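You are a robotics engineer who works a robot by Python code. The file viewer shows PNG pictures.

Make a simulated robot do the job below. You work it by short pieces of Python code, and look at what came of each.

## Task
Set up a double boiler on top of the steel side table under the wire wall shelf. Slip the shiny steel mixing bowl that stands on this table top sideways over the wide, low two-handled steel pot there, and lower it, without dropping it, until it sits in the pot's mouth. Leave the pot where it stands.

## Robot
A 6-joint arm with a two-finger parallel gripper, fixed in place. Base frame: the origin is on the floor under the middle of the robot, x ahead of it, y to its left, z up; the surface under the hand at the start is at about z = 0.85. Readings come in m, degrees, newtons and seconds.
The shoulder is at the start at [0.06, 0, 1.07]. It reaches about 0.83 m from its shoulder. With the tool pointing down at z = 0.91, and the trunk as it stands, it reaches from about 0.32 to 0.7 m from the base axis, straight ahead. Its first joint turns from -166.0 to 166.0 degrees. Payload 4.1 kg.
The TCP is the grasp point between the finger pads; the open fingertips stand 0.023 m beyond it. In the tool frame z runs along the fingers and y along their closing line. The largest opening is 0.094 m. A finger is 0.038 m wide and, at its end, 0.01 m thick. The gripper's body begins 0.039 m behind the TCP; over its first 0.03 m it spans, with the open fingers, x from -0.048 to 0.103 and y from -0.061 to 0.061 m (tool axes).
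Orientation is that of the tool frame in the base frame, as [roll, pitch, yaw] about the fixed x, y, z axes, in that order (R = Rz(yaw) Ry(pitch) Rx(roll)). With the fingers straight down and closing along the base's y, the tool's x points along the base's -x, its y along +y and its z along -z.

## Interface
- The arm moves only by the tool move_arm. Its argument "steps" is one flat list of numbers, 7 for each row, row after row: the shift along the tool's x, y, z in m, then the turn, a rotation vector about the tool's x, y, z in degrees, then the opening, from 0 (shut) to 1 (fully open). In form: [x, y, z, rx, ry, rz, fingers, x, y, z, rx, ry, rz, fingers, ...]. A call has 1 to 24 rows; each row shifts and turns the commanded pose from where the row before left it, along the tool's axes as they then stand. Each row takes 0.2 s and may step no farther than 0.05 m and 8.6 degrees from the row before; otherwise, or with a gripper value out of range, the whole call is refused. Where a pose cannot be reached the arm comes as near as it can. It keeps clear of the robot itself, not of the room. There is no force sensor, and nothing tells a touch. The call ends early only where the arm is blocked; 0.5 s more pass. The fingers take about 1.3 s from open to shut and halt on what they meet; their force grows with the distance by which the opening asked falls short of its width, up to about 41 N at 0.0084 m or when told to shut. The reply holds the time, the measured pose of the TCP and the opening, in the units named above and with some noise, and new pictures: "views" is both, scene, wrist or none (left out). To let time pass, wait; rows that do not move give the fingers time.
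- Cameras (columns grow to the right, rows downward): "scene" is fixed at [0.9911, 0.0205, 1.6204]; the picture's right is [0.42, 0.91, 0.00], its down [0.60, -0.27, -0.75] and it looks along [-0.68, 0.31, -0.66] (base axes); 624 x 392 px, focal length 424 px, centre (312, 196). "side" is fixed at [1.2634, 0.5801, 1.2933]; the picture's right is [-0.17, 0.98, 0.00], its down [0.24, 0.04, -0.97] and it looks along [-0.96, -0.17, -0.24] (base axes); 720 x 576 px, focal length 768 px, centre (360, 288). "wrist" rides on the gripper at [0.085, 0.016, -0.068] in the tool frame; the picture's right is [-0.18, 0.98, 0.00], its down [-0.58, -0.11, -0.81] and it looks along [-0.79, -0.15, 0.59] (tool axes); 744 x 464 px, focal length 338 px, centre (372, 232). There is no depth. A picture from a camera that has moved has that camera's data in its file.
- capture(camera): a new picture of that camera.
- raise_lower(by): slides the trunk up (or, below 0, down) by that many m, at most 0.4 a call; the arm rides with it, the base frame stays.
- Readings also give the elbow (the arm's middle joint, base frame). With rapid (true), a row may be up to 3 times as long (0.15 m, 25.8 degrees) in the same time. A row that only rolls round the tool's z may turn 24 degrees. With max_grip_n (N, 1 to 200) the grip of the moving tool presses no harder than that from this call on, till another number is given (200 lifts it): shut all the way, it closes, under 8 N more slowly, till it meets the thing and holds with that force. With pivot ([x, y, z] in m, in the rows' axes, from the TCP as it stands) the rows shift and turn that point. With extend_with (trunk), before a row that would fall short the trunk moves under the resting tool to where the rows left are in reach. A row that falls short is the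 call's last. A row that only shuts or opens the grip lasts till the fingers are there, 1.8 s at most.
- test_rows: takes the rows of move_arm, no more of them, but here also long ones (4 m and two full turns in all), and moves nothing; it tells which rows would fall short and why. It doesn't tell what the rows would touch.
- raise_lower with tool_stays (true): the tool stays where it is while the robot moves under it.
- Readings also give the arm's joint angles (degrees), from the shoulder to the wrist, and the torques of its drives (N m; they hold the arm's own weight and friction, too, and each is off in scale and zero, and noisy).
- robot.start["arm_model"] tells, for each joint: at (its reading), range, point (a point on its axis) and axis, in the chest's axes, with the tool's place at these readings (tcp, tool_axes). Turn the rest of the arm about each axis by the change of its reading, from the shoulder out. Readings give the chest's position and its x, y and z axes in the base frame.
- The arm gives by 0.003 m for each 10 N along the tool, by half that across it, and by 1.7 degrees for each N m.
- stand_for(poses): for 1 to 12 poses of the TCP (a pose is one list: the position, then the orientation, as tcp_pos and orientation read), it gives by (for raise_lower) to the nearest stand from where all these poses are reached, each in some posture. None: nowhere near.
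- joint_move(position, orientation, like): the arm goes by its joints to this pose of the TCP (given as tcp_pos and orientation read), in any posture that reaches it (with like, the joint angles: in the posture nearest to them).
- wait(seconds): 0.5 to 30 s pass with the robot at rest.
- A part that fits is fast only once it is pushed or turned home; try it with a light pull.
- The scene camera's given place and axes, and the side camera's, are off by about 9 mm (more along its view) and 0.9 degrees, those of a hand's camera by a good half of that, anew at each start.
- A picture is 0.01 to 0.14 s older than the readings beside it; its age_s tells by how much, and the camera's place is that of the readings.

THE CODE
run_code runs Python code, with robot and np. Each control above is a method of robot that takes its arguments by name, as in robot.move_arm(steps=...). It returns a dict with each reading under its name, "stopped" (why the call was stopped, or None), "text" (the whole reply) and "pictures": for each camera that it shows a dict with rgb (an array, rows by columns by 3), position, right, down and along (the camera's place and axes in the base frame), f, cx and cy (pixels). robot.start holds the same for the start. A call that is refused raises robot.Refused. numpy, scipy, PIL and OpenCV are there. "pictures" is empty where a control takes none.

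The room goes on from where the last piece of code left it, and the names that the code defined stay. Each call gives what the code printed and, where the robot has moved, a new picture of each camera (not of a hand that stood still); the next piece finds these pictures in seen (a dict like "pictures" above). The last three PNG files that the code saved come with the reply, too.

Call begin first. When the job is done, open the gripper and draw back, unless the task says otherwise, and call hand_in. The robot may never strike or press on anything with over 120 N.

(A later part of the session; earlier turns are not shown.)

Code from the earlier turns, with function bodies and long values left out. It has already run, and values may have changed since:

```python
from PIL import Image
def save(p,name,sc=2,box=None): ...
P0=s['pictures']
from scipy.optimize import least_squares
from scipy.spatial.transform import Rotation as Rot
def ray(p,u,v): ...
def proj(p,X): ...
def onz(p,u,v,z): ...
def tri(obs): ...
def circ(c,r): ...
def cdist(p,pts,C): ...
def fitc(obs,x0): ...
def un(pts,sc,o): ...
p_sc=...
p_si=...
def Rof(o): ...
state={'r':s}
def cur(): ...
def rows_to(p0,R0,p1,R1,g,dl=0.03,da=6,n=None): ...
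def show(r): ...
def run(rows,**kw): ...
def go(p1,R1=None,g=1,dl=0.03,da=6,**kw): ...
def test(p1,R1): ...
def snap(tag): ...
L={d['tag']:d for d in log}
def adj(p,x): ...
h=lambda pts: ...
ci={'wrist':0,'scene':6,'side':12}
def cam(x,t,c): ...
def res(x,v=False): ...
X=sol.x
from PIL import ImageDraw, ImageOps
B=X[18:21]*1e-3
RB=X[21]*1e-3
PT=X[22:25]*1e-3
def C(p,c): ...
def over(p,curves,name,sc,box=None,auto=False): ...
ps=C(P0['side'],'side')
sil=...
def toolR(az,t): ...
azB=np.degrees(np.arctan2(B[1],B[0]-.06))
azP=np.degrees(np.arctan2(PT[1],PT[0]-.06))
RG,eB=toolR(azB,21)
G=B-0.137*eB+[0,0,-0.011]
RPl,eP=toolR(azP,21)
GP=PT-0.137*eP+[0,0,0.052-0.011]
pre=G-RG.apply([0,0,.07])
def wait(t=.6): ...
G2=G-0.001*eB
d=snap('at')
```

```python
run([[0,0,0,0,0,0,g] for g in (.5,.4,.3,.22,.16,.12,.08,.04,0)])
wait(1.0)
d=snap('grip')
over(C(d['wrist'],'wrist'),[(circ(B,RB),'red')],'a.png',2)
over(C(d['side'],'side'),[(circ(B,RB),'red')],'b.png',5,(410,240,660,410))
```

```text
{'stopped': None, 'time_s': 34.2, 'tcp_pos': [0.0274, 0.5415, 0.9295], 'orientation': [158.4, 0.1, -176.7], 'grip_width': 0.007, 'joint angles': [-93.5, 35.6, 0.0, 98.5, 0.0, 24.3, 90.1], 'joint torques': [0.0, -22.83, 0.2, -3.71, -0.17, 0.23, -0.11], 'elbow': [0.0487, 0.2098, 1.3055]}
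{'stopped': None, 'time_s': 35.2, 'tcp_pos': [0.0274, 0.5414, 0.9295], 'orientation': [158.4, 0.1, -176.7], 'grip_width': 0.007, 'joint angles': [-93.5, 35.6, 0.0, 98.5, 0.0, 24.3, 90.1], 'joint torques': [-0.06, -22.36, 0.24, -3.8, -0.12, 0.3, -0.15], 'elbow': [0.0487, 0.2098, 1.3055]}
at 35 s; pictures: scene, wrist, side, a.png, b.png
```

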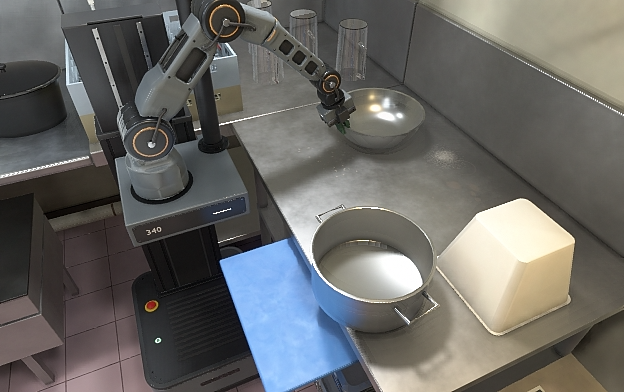

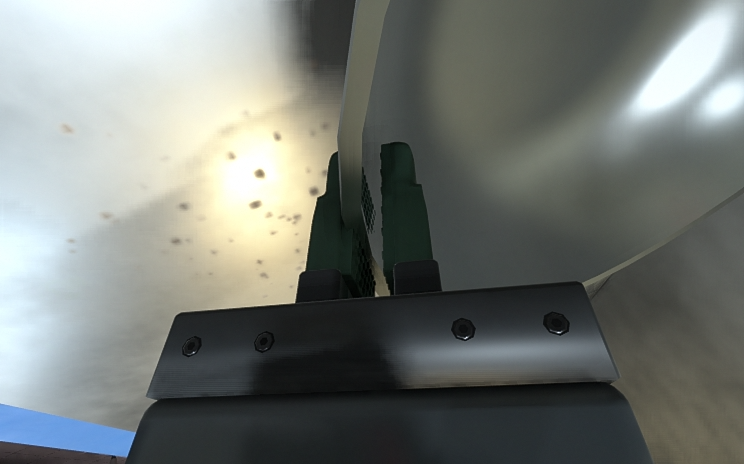

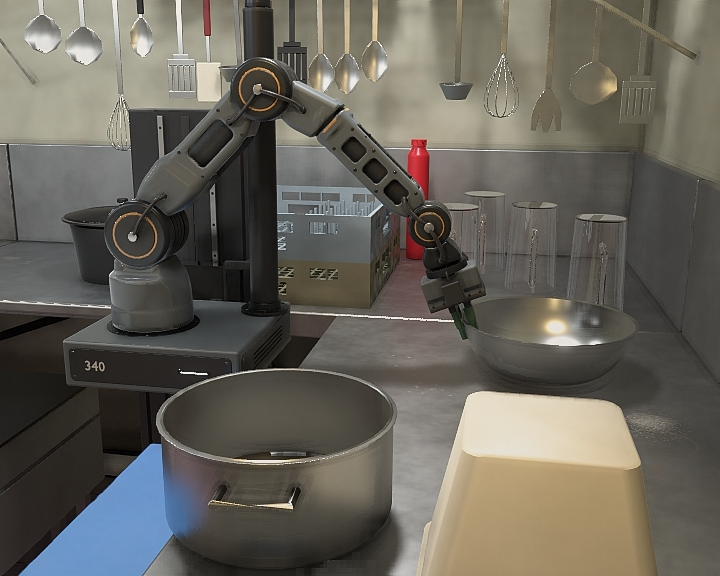

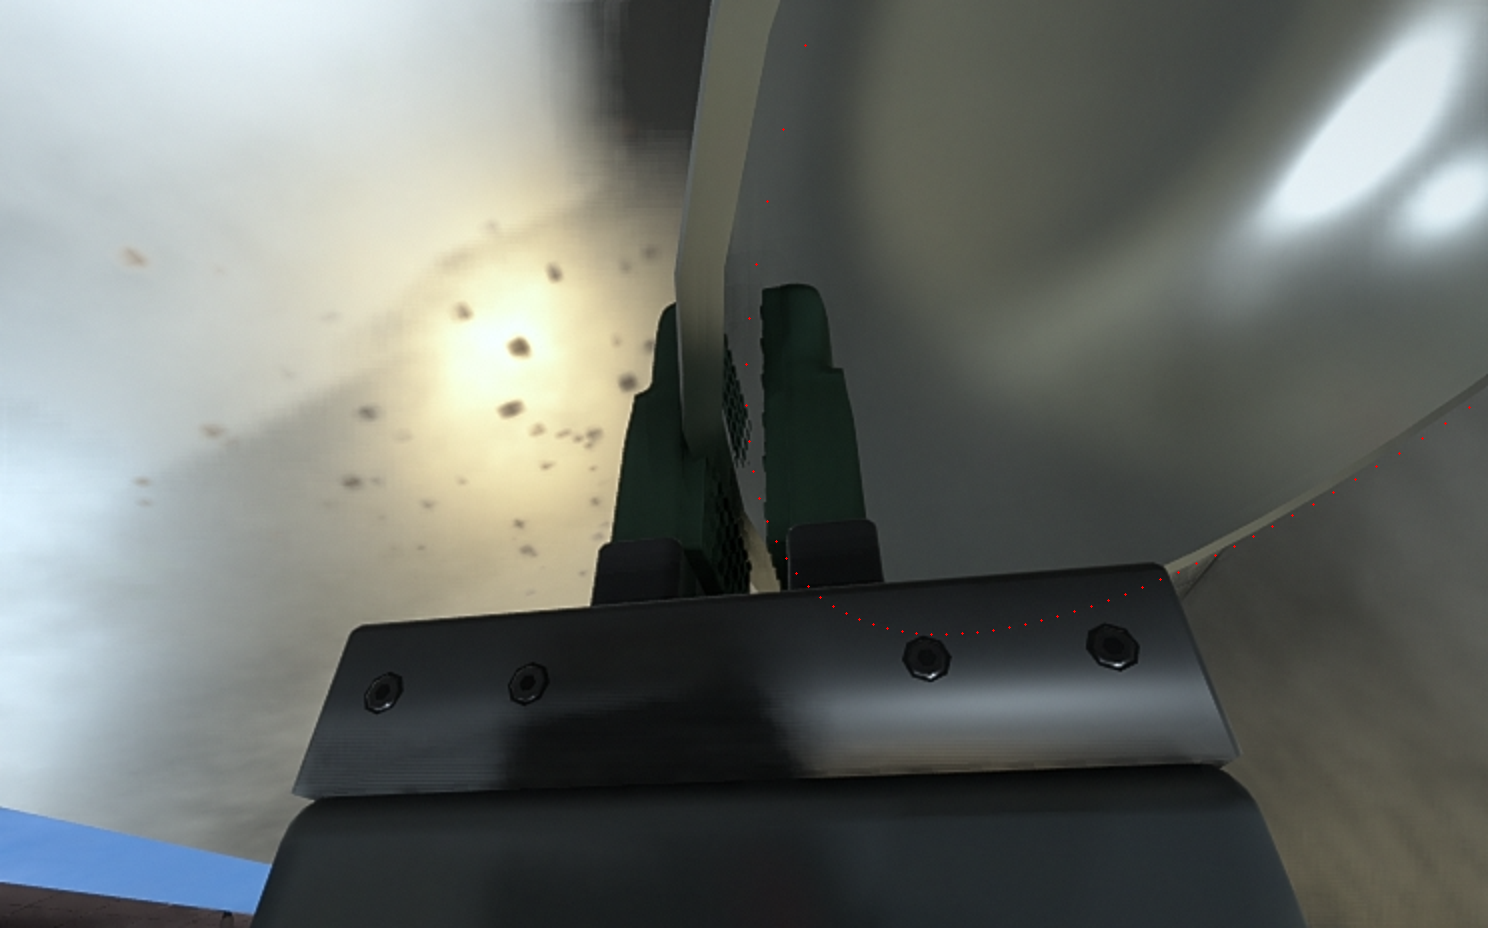

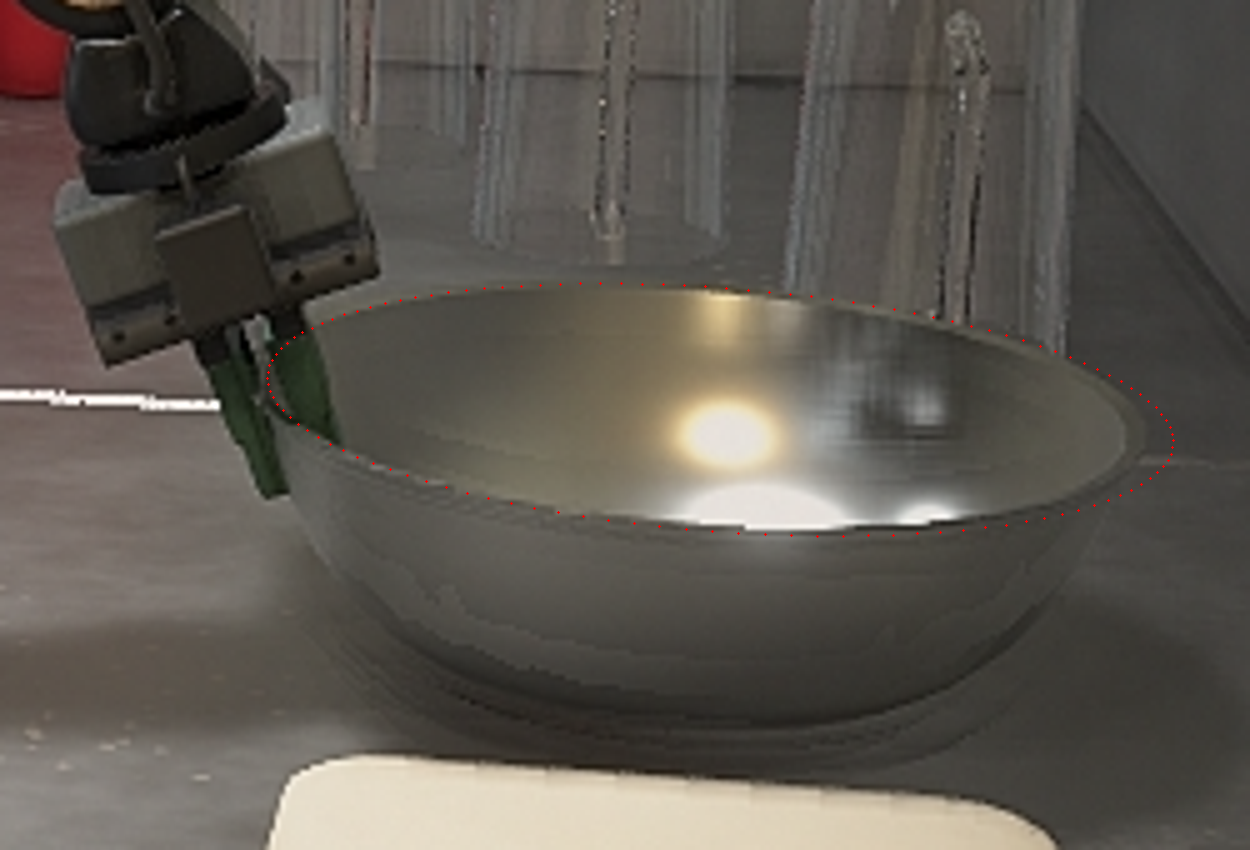

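```python
p,R=cur()
go(p+[0,0,.03],R,g=0,dl=.005); wait(1.0)
d=snap('lift1')
over(C(d['side'],'side'),[],'b.png',5,(410,220,660,410))
```

```text
{'stopped': None, 'time_s': 37.0, 'tcp_pos': [0.0274, 0.5428, 0.9577], 'orientation': [159.2, 0.4, -176.2], 'grip_width': 0.007, 'joint angles': [-93.5, 32.8, 0.0, 97.3, -0.2, 29.0, 89.8], 'joint torques': [0.25, -26.87, 0.22, -6.19, 0.03, -0.89, -0.05], 'elbow': [0.0476, 0.1974, 1.3143]}
{'stopped': None, 'time_s': 38.0, 'tcp_pos': [0.0274, 0.5429, 0.9576], 'orientation': [159.2, 0.4, -176.2], 'grip_width': 0.007, 'joint angles': [-93.5, 32.9, 0.0, 97.3, -0.2, 29.0, 89.8], 'joint torques': [0.22, -26.57, 0.2, -5.95, 0.02, -0.94, -0.01], 'elbow': [0.0476, 0.1974, 1.3143]}
at 38 s; pictures: scene, wrist, side, b.png
```

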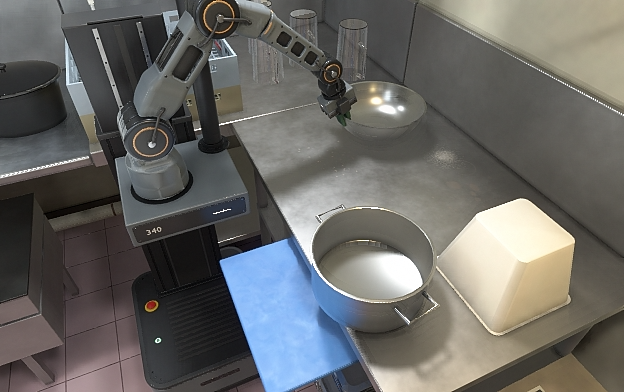

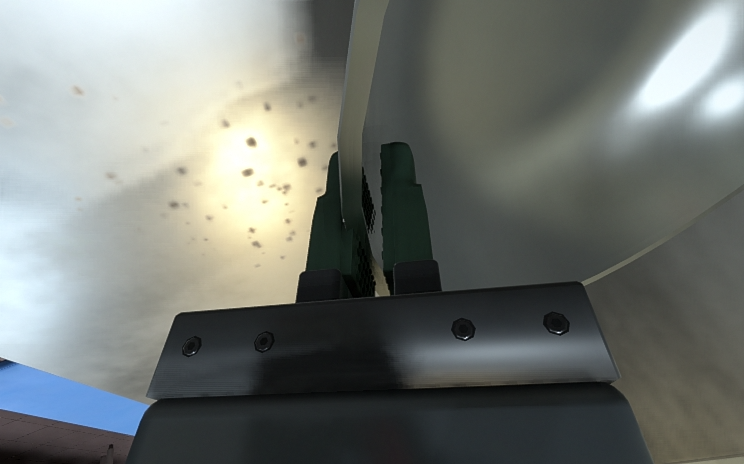

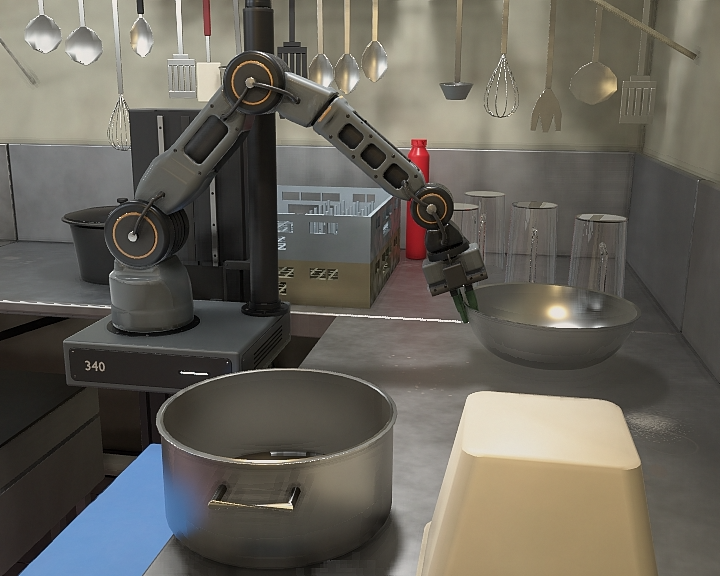

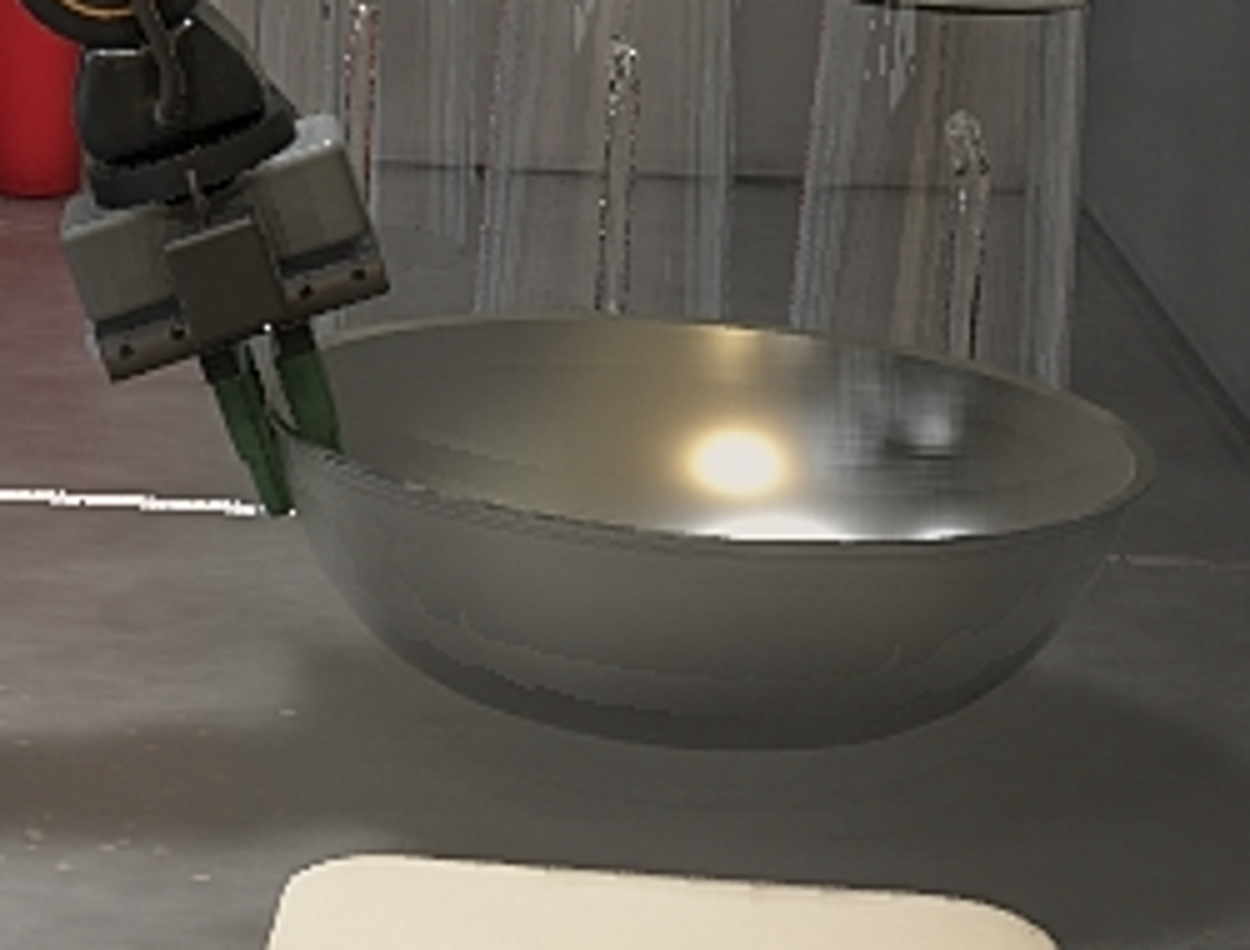

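```python
print('tub', tri([(C(P0['scene'],'scene'),1195/2.5,535/2.5),(C(P0['side'],'side'),940/2,790/2)]), tri([(C(P0['scene'],'scene'),1308/2.5,655/2.5),(C(P0['side'],'side'),930/2,908/2)]))
print('tub foot',onz(C(P0['scene'],'scene'),1092/2.5,660/2.5,.855),onz(C(P0['scene'],'scene'),1235/2.5,835/2.5,.855))
p,R=cur()
go(p+[0,0,.05],R,g=0,dl=.01)
rP=np.hypot(PT[0]-.06,PT[1])
tgt=np.array([.06,0,1.09])+eB*(rP-.133)
go(tgt,RG,g=0,dl=.012); wait()
d=snap('lift2')
```

```text
tub (array([0.56787077, 0.5702693 , 1.02207389]), [array([-1.2,  2.3]), array([ 3.4, -4.2])]) (array([0.69662649, 0.56922399, 1.01990601]), [array([-0.4,  0.8]), array([ 1.3, -1.5])])
tub foot [0.54057724 0.53179239 0.855     ] [0.73413527 0.52962389 0.855     ]
{'stopped': None, 'time_s': 39.6, 'tcp_pos': [0.0282, 0.5429, 1.0097], 'orientation': [159.2, 0.4, -176.2], 'grip_width': 0.007, 'joint angles': [-93.4, 28.2, 0.0, 95.1, -0.2, 35.8, 89.6], 'joint torques': [-0.2, -26.81, 0.25, -6.21, -0.05, -0.84, 0.02], 'elbow': [0.0488, 0.1803, 1.3308]}
{'stopped': None, 'time_s': 42.2, 'tcp_pos': [0.0303, 0.4514, 1.0887], 'orientation': [158.9, -0.4, -176.6], 'grip_width': 0.007, 'joint angles': [-93.6, 6.7, 0.0, 110.6, 0.3, 41.5, 90.1], 'joint torques': [0.31, -17.28, 0.2, -6.89, 0.02, -0.84, 0.0], 'elbow': [0.0555, 0.0739, 1.3756]}
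{'stopped': None, 'time_s': 42.8, 'tcp_pos': [0.0303, 0.4518, 1.0885], 'orientation': [158.9, -0.3, -176.7], 'grip_width': 0.007, 'joint angles': [-93.6, 6.8, 0.0, 110.5, 0.3, 41.5, 90.1], 'joint torques': [0.19, -17.99, 0.19, -6.78, 0.02, -0.94, -0.02], 'elbow': [0.0555, 0.0729, 1.3754]}
at 43 s; pictures: scene, wrist, side
```

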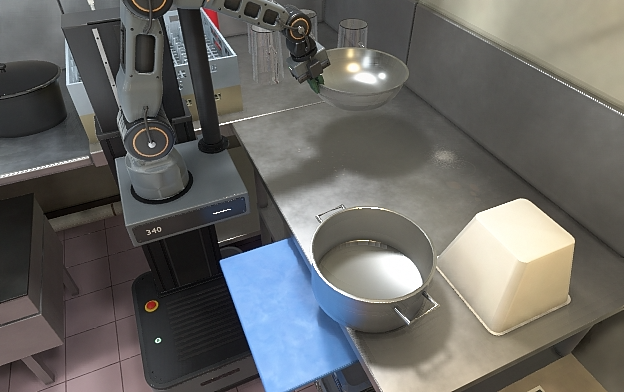

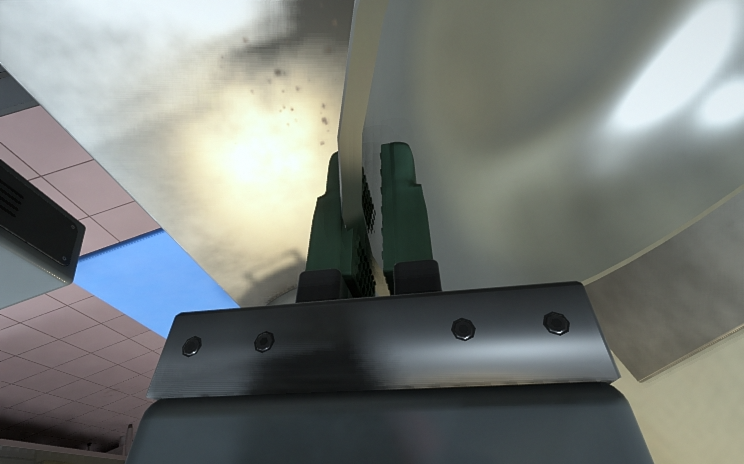

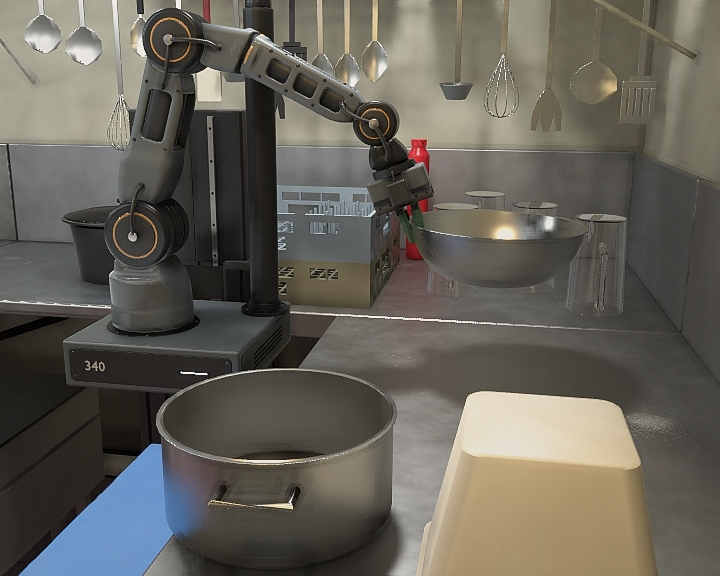

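```python
p,R=cur()
rows=[];pp,RR=p,R
n=24
ss=np.linspace(0,1,n+1)[1:];ss=ss*ss*(3-2*ss)
for u in ss:
    az=azB+(azP-azB)*u
    Rn,e=toolR(az,21);pn=np.array([.06,0,1.09])+e*(rP-.133)
    rows+=rows_to(pp,RR,pn,Rn,0,n=1);pp,RR=pn,Rn
print(robot.test_rows(steps=[float(x) for r in rows for x in r])['text'])
run(rows);wait(1)
d=snap('over')
over(C(d['side'],'side'),[],'a.png',3.5,(110,210,450,500))
over(C(d['scene'],'scene'),[],'b.png',5,(270,120,480,350))
```

```text
every row is in reach
{'stopped': None, 'time_s': 47.9, 'tcp_pos': [0.4183, 0.2818, 1.0884], 'orientation': [158.8, -0.3, 128.2], 'grip_width': 0.007, 'joint angles': [-38.2, 7.1, 0.0, 110.2, 0.4, 41.4, 89.8], 'joint torques': [-0.15, -18.94, 0.19, -6.7, 0.04, -0.91, -0.05], 'elbow': [0.1187, 0.0456, 1.3761]}
{'stopped': None, 'time_s': 48.9, 'tcp_pos': [0.4183, 0.2823, 1.0882], 'orientation': [158.7, -0.3, 128.2], 'grip_width': 0.007, 'joint angles': [-38.1, 7.0, 0.0, 110.3, 0.4, 41.4, 89.7], 'joint torques': [0.23, -18.1, 0.2, -6.7, 0.04, -0.93, -0.02], 'elbow': [0.1166, 0.0458, 1.3776]}
at 49 s; pictures: scene, wrist, side, a.png, b.png
```

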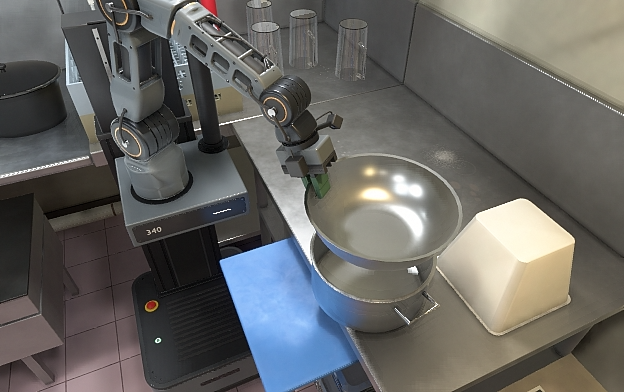

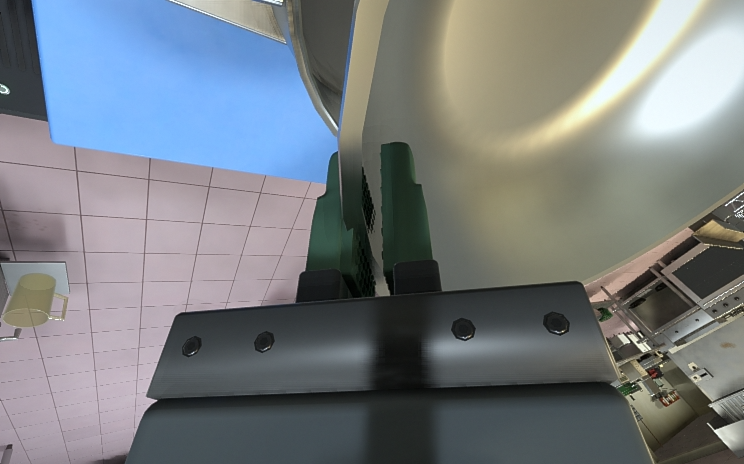

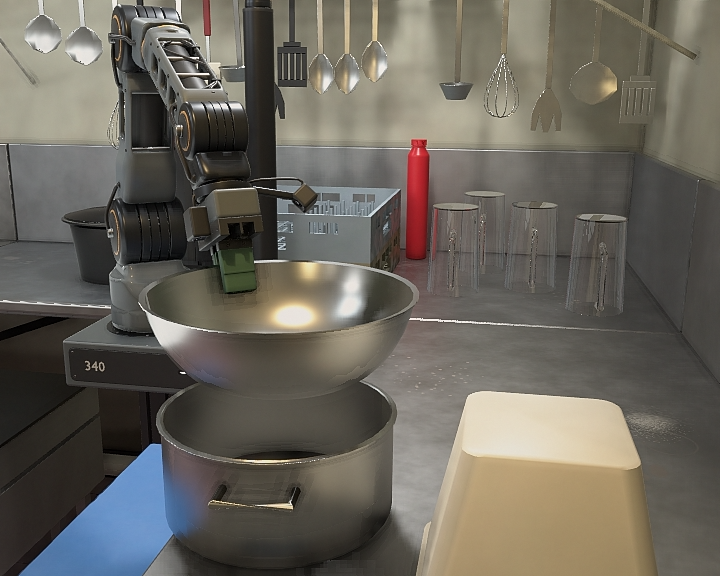

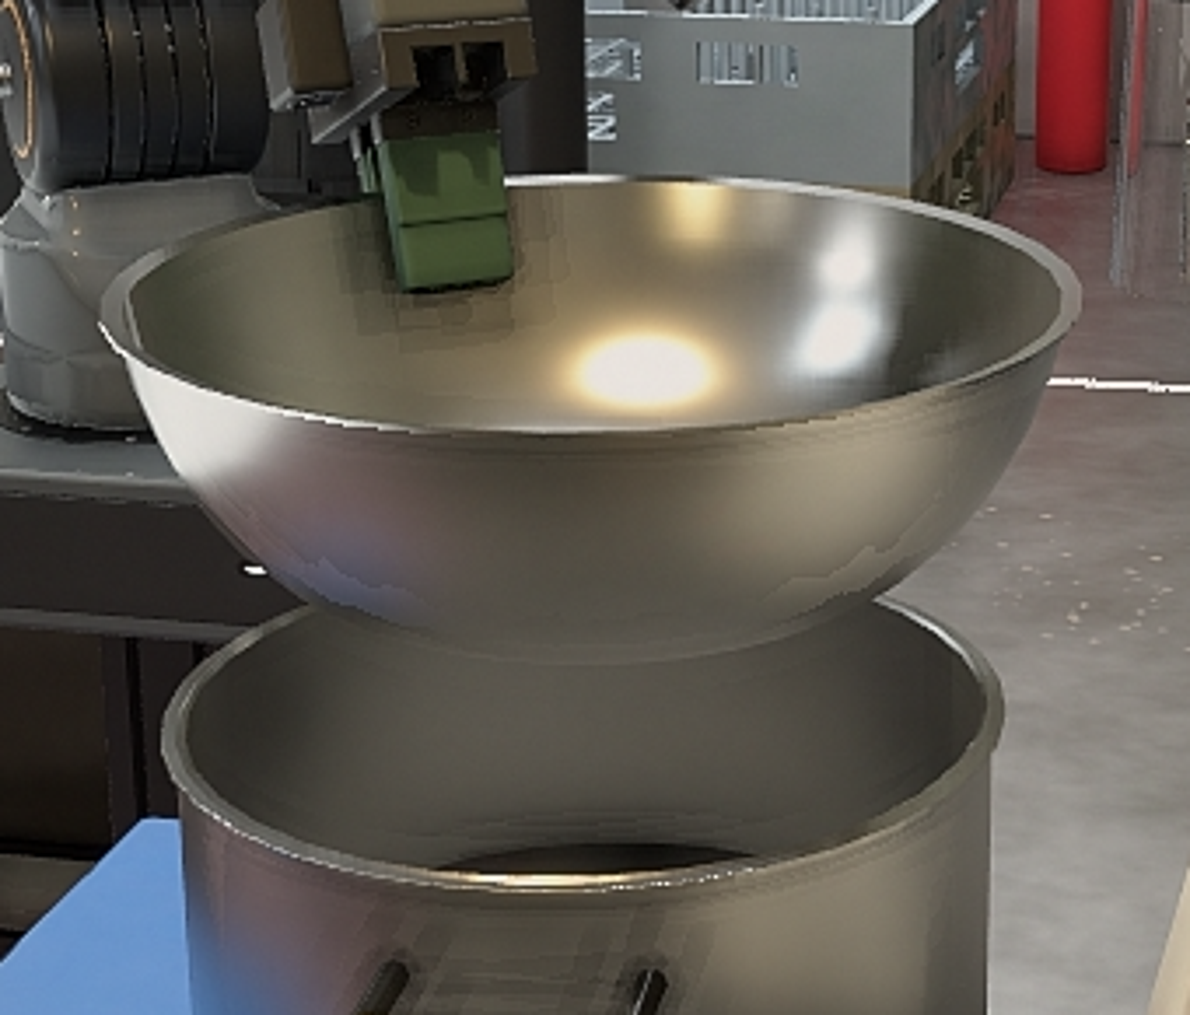

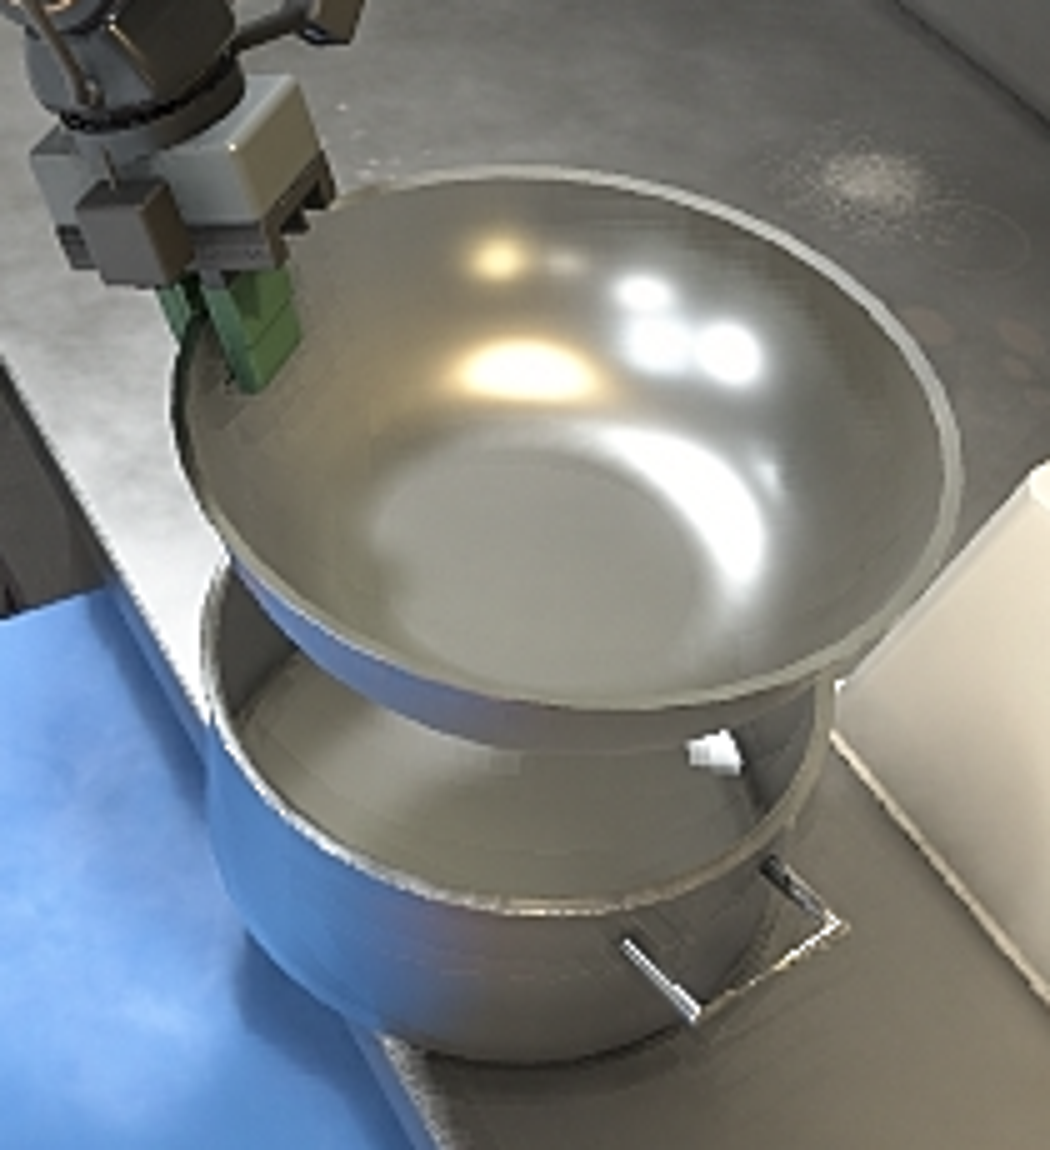

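```python
def tcirc(x,r):
    return Rot.from_rotvec(np.radians([x[3],x[4],0])).apply(circ([0,0,0],r))+np.array(x[:3])*1e-3
def fitt(obs,x0,r=None):
    f=lambda x:np.concatenate([cdist(p,pts,tcirc(x,x[5]*1e-3 if r is None else r)) for p,pts in obs]+[[1e-3*(x[5]-x0[5])]])
    q=least_squares(f,x0,loss='soft_l1');return q.x.round(1),np.sqrt(np.mean(q.fun**2)).round(2)
cs,cc=C(d['side'],'side'),C(d['scene'],'scene')
o_si=un([(99,320),(135,258),(220,220),(330,199),(520,175),(620,173),(760,178),(900,194),(1020,230),(1082,295),(1050,345),(960,385),(820,422),(680,435),(500,436),(350,422),(220,392),(140,363)],3.5,(110,210))
o_sc=un([(168,410),(180,345),(350,193),(440,170),(520,165),(620,172),(720,200),(820,255),(910,335),(964,470),(940,575),(860,660),(750,703),(620,714),(480,692),(350,645),(250,570),(190,480)],5,(270,120))
print('bowl',fitt([(cs,o_si),(cc,o_sc)],[520,360,1100,.1,.1,143]))
q_si=un([(161,735),(190,680),(260,625),(930,615),(985,665),(1005,710),(985,765),(900,825),(760,870),(560,893),(400,885),(270,850),(190,795)],3.5,(110,210))
q_sc=un([(198,640),(215,575),(210,715),(260,795),(350,865),(450,903),(560,917),(680,895),(780,830),(830,740)],5,(270,120))
print('pot',fitt([(cs,np.r_[q_si,p_si[2:5]]),(cc,np.r_[q_sc,p_sc[1:7]])],[520,360,965,.1,.1,128]))
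print('pot level',fitc([(cs,np.r_[q_si,p_si[2:5]]),(cc,np.r_[q_sc,p_sc[1:7]])],[.52,.36,.965,.128]))
i_si=un([(186,735),(215,680),(290,625),(920,625),(970,670),(985,712),(965,760),(890,812),(750,858),(560,874),(400,868),(275,835),(205,785)],3.5,(110,210))
i_sc=un([(216,640),(228,580),(222,705),(268,783),(355,850),(452,886),(560,898),(675,876),(765,815),(812,735)],5,(270,120))
print('pot inner',fitc([(cs,i_si),(cc,i_sc)],[.52,.36,.965,.121]))
xb,_=fitt([(cs,o_si),(cc,o_sc)],[520,360,1100,.1,.1,143])
sil=un([(130,372),(150,425),(180,475),(225,530),(270,575),(320,608),(1062,345),(1040,395),(1015,450),(985,505),(940,552),(880,595),(780,640),(600,664)],3.5,(110,210))
Rb=Rot.from_rotvec(np.radians([xb[3],xb[4],0]));cb=dict(cs)
cb['position']=Rb.inv().apply(cs['position']-xb[:3]*1e-3)
for k in('right','down','along'):cb[k]=Rb.inv().apply(cs[k])
for z in np.arange(-.005,-.095,-.005):
    a=np.array([np.linalg.norm(onz(cb,u,v,z)[:2]) for u,v in sil]);print(round(z,3),a[:6].min().round(4),a[6:].min().round(4))
```

```text
bowl (array([ 5.1680e+02,  3.6750e+02,  1.0987e+03, -6.0000e-01,  8.0000e-01,
        1.4480e+02]), np.float64(0.71))
pot (array([ 5.177e+02,  3.609e+02,  9.643e+02, -2.000e-01, -0.000e+00,
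        1.290e+02]), np.float64(0.5))
pot level (array([0.5176, 0.3609, 0.9642, 0.1289]), np.float64(0.55))
pot inner (array([0.5164, 0.3609, 0.9639, 0.1221]), np.float64(0.66))
-0.005 0.1444 0.1414
-0.01 0.1401 0.1383
-0.015 0.1376 0.1372
-0.02 0.1371 0.1359
-0.025 0.1362 0.1327
-0.03 0.1334 0.1312
-0.035 0.1324 0.131
-0.04 0.1293 0.1271
-0.045 0.1263 0.1248
-0.05 0.1249 0.1242
-0.055 0.1204 0.1206
-0.06 0.1164 0.1175
-0.065 0.1138 0.1134
-0.07 0.1089 0.1084
-0.075 0.1043 0.1033
-0.08 0.0979 0.0966
-0.085 0.0927 0.0889
-0.09 0.089 0.0773
at 49 s; pictures: none, as the robot has not moved
```

```python
p,R=cur()
bc_tool=R.inv().apply(xb[:3]*1e-3-p); Rb_tool=R.inv()*Rb
PC=np.array([.5175,.361,.964])
Rn=Rb.inv()*R
pn=np.r_[PC[:2],1.039]-Rn.apply(bc_tool)
print(pn,Rn.as_euler('xyz',degrees=True))
go(np.r_[pn[:2],p[2]-.01],Rn,g=0,dl=.004)
wait()
go(pn,Rn,g=0,dl=.005);wait()
p,R=cur();print('bowl centre',p+R.apply(bc_tool))
d=snap('low1')
def bowlcirc():
    p,R=cur();return (R*Rb_tool).apply(circ([0,0,0],.1448))+p+R.apply(bc_tool)
over(C(d['side'],'side'),[(bowlcirc(),'red'),(circ(PC,.129),'lime')],'a.png',3.5,(110,260,450,550))
over(C(d['scene'],'scene'),[(bowlcirc(),'red'),(circ(PC,.129),'lime')],'b.png',5,(270,140,480,350))
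```

```text
[0.41916243 0.27592182 1.02623418] [157.70025781  -0.27674293 128.20503184]
{'stopped': None, 'time_s': 49.9, 'tcp_pos': [0.4168, 0.2742, 1.0796], 'orientation': [157.9, -0.2, 128.3], 'grip_width': 0.007, 'joint angles': [-37.2, 6.6, 0.0, 112.6, 1.0, 38.7, 88.3], 'joint torques': [0.59, -18.43, 0.15, -6.82, 0.12, -0.87, -0.06], 'elbow': [0.1178, 0.0428, 1.3757]}
{'stopped': None, 'time_s': 50.5, 'tcp_pos': [0.417, 0.2742, 1.0797], 'orientation': [157.9, -0.2, 128.3], 'grip_width': 0.007, 'joint angles': [-37.2, 6.6, 0.0, 112.6, 1.0, 38.8, 88.3], 'joint torques': [0.22, -17.54, 0.22, -6.66, 0.03, -0.96, -0.02], 'elbow': [0.1178, 0.0428, 1.3757]}
{'stopped': None, 'time_s': 53.1, 'tcp_pos': [0.4189, 0.276, 1.0263], 'orientation': [157.7, -0.3, 128.3], 'grip_width': 0.007, 'joint angles': [-37.2, 11.5, 0.0, 116.6, 1.2, 29.5, 88.1], 'joint torques': [0.18, -19.26, 0.32, -6.31, 0.04, -0.97, -0.03], 'elbow': [0.1347, 0.0581, 1.3714]}
{'stopped': None, 'time_s': 53.7, 'tcp_pos': [0.4189, 0.276, 1.0259], 'orientation': [157.7, -0.3, 128.3], 'grip_width': 0.007, 'joint angles': [-37.2, 11.5, 0.0, 116.7, 1.2, 29.4, 88.1], 'joint torques': [0.18, -18.92, 0.2, -6.2, 0.04, -0.95, -0.03], 'elbow': [0.1347, 0.0581, 1.3714]}
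bowl centre [0.51709959 0.36123695 1.03866885]
at 54 s; pictures: scene, wrist, side, a.png, b.png
```

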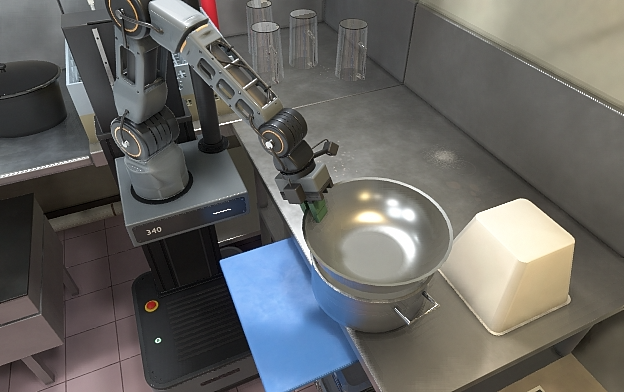

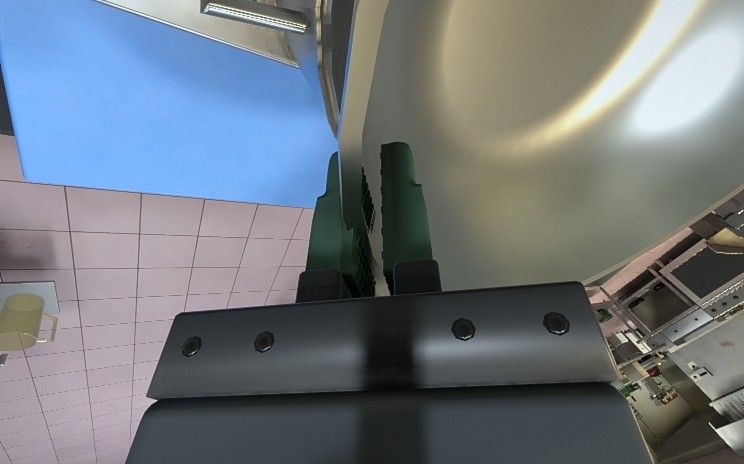

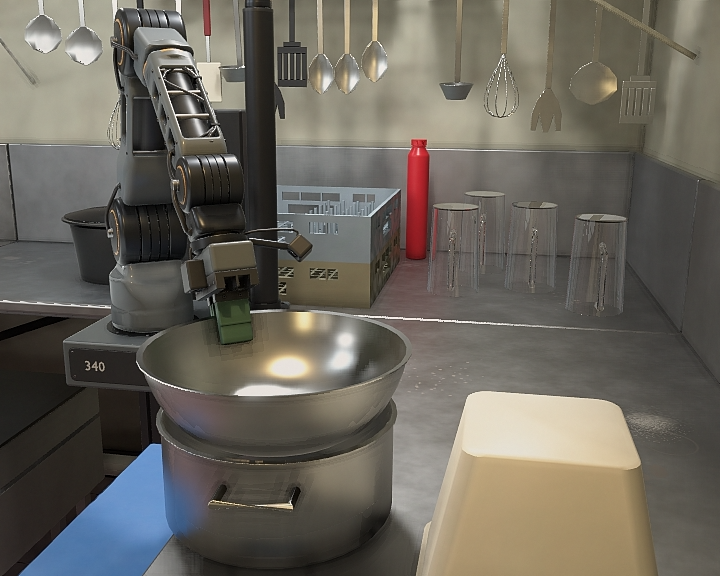

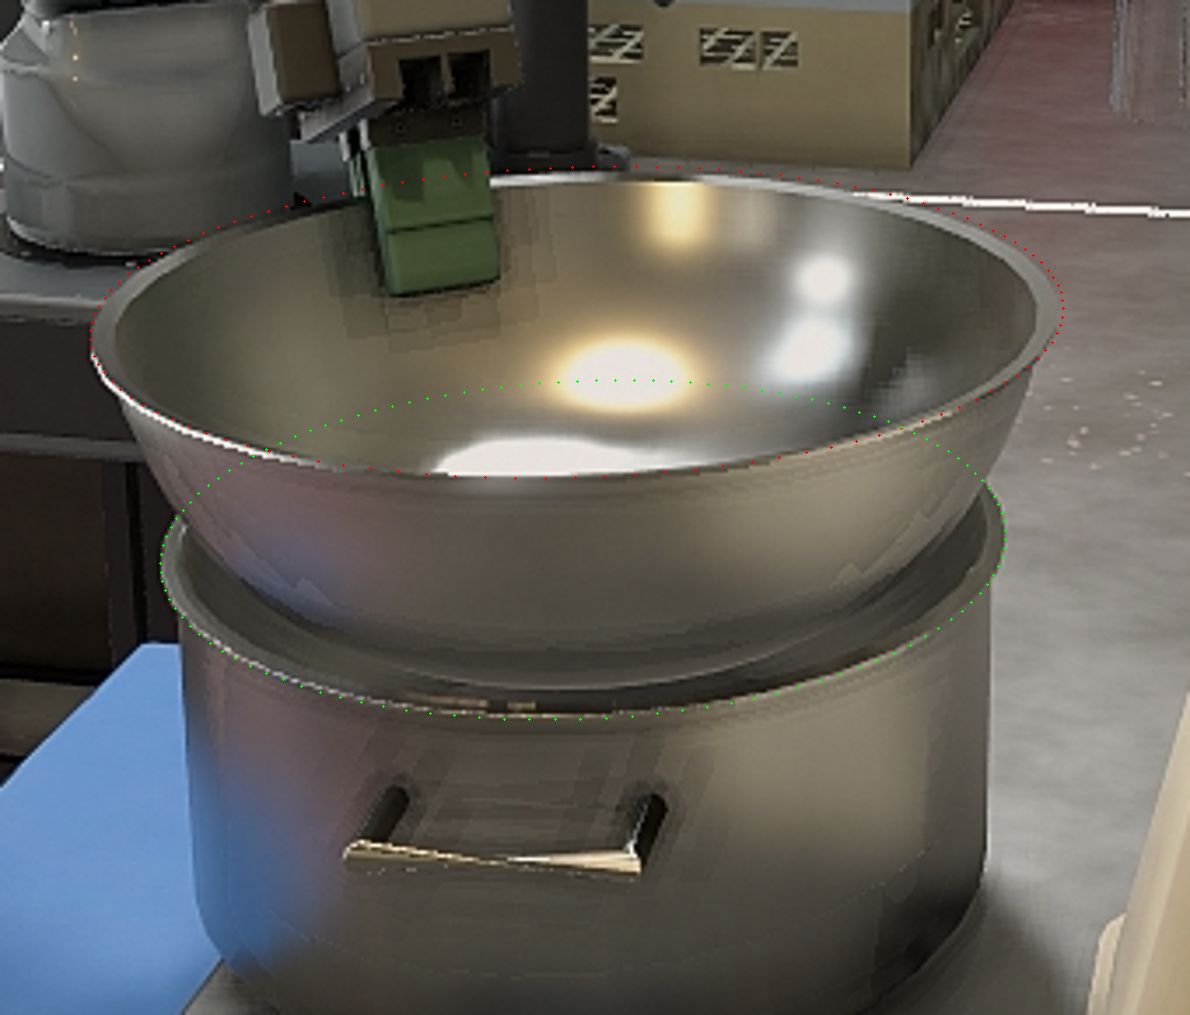

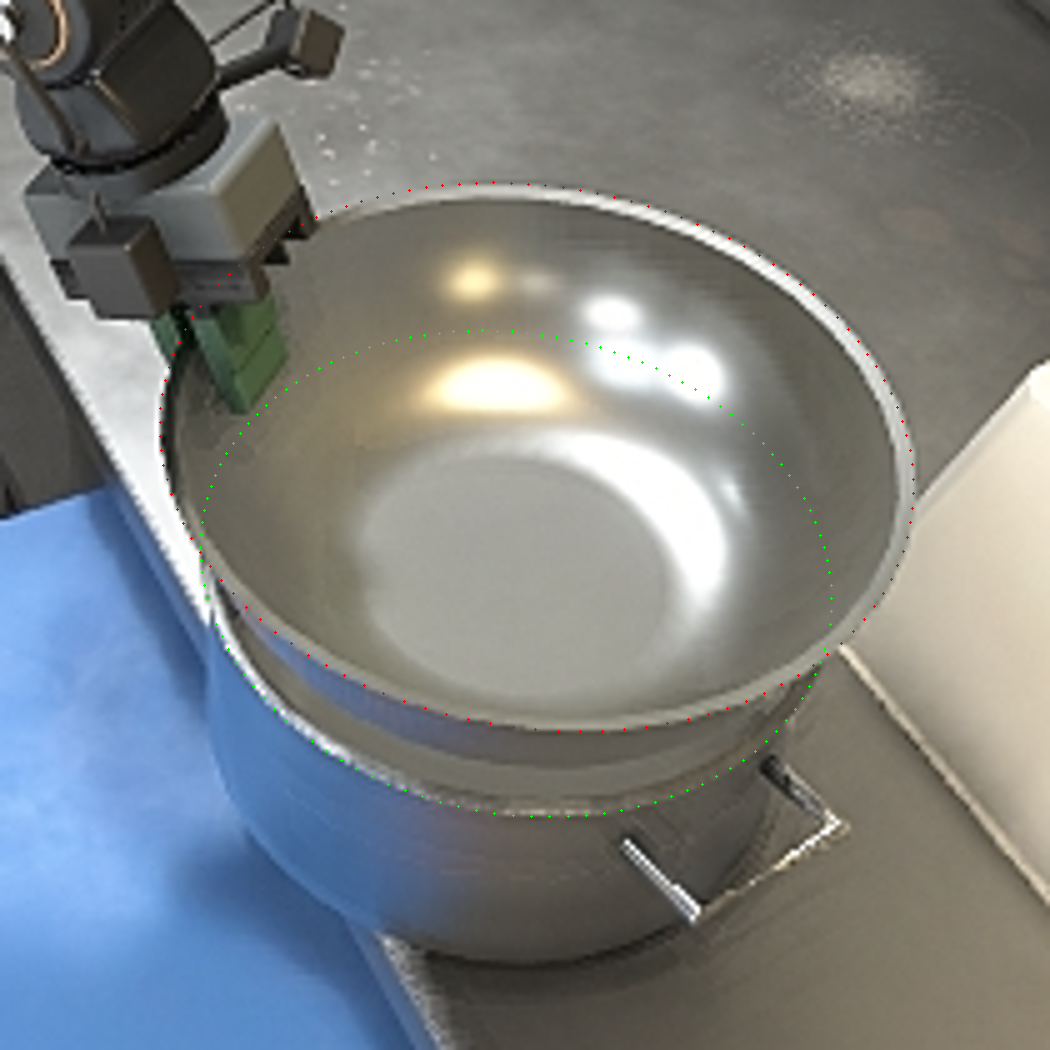

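```python
def step(v,g=0):
    p,R=cur();w=R.inv().apply(v)/2
    r=robot.move_arm(steps=[*map(float,w),0,0,0,g]*2);r=robot.wait(seconds=.5);state['r']=r
    p,R=cur();print(r['stopped'],p,r['orientation'],r['grip_width'],r['joint torques'],(p+R.apply(bc_tool)).round(4));return r
for i in range(9):
    r=step([0,0,-.003])
    if r['joint torques'][5]>-.55:break
d=snap('low2')
over(C(d['side'],'side'),[(circ(PC,.129),'lime')],'a.png',3.5,(110,260,450,550))
over(C(d['scene'],'scene'),[(circ(PC,.129),'lime')],'b.png',5,(270,140,480,350))
```

```text
None [0.4212 0.2754 1.022 ] [157.7, -0.3, 128.3] 0.007 [0.23, -19.56, 0.25, -6.1, 0.03, -0.97, -0.02] [0.5194 0.3606 1.0348]
None [0.4194 0.2757 1.0205] [157.7, -0.3, 128.3] 0.007 [0.21, -19.72, 0.23, -6.12, 0.03, -0.97, -0.01] [0.5176 0.3609 1.0333]
None [0.42   0.2745 1.0161] [157.7, -0.3, 128.3] 0.007 [0.23, -19.57, 0.19, -6.06, 0.04, -0.96, -0.02] [0.5182 0.3597 1.0289]
None [0.4198 0.2753 1.0132] [157.7, -0.3, 128.3] 0.007 [0.19, -19.24, 0.17, -6.3, 0.03, -1.07, -0.04] [0.518  0.3605 1.026 ]
None [0.4194 0.2766 1.0116] [157.4, -0.2, 128.3] 0.007 [0.32, -18.88, 0.24, -6.14, 0.05, -1.0, -0.02] [0.5175 0.3618 1.025 ]
None [0.4188 0.2761 1.0085] [157.0, -0.3, 128.3] 0.007 [0.92, -15.64, 0.25, -3.59, -0.09, -0.02, 0.0] [0.5169 0.3612 1.0229]
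at 61 s; pictures: scene, wrist, side, a.png, b.png
```

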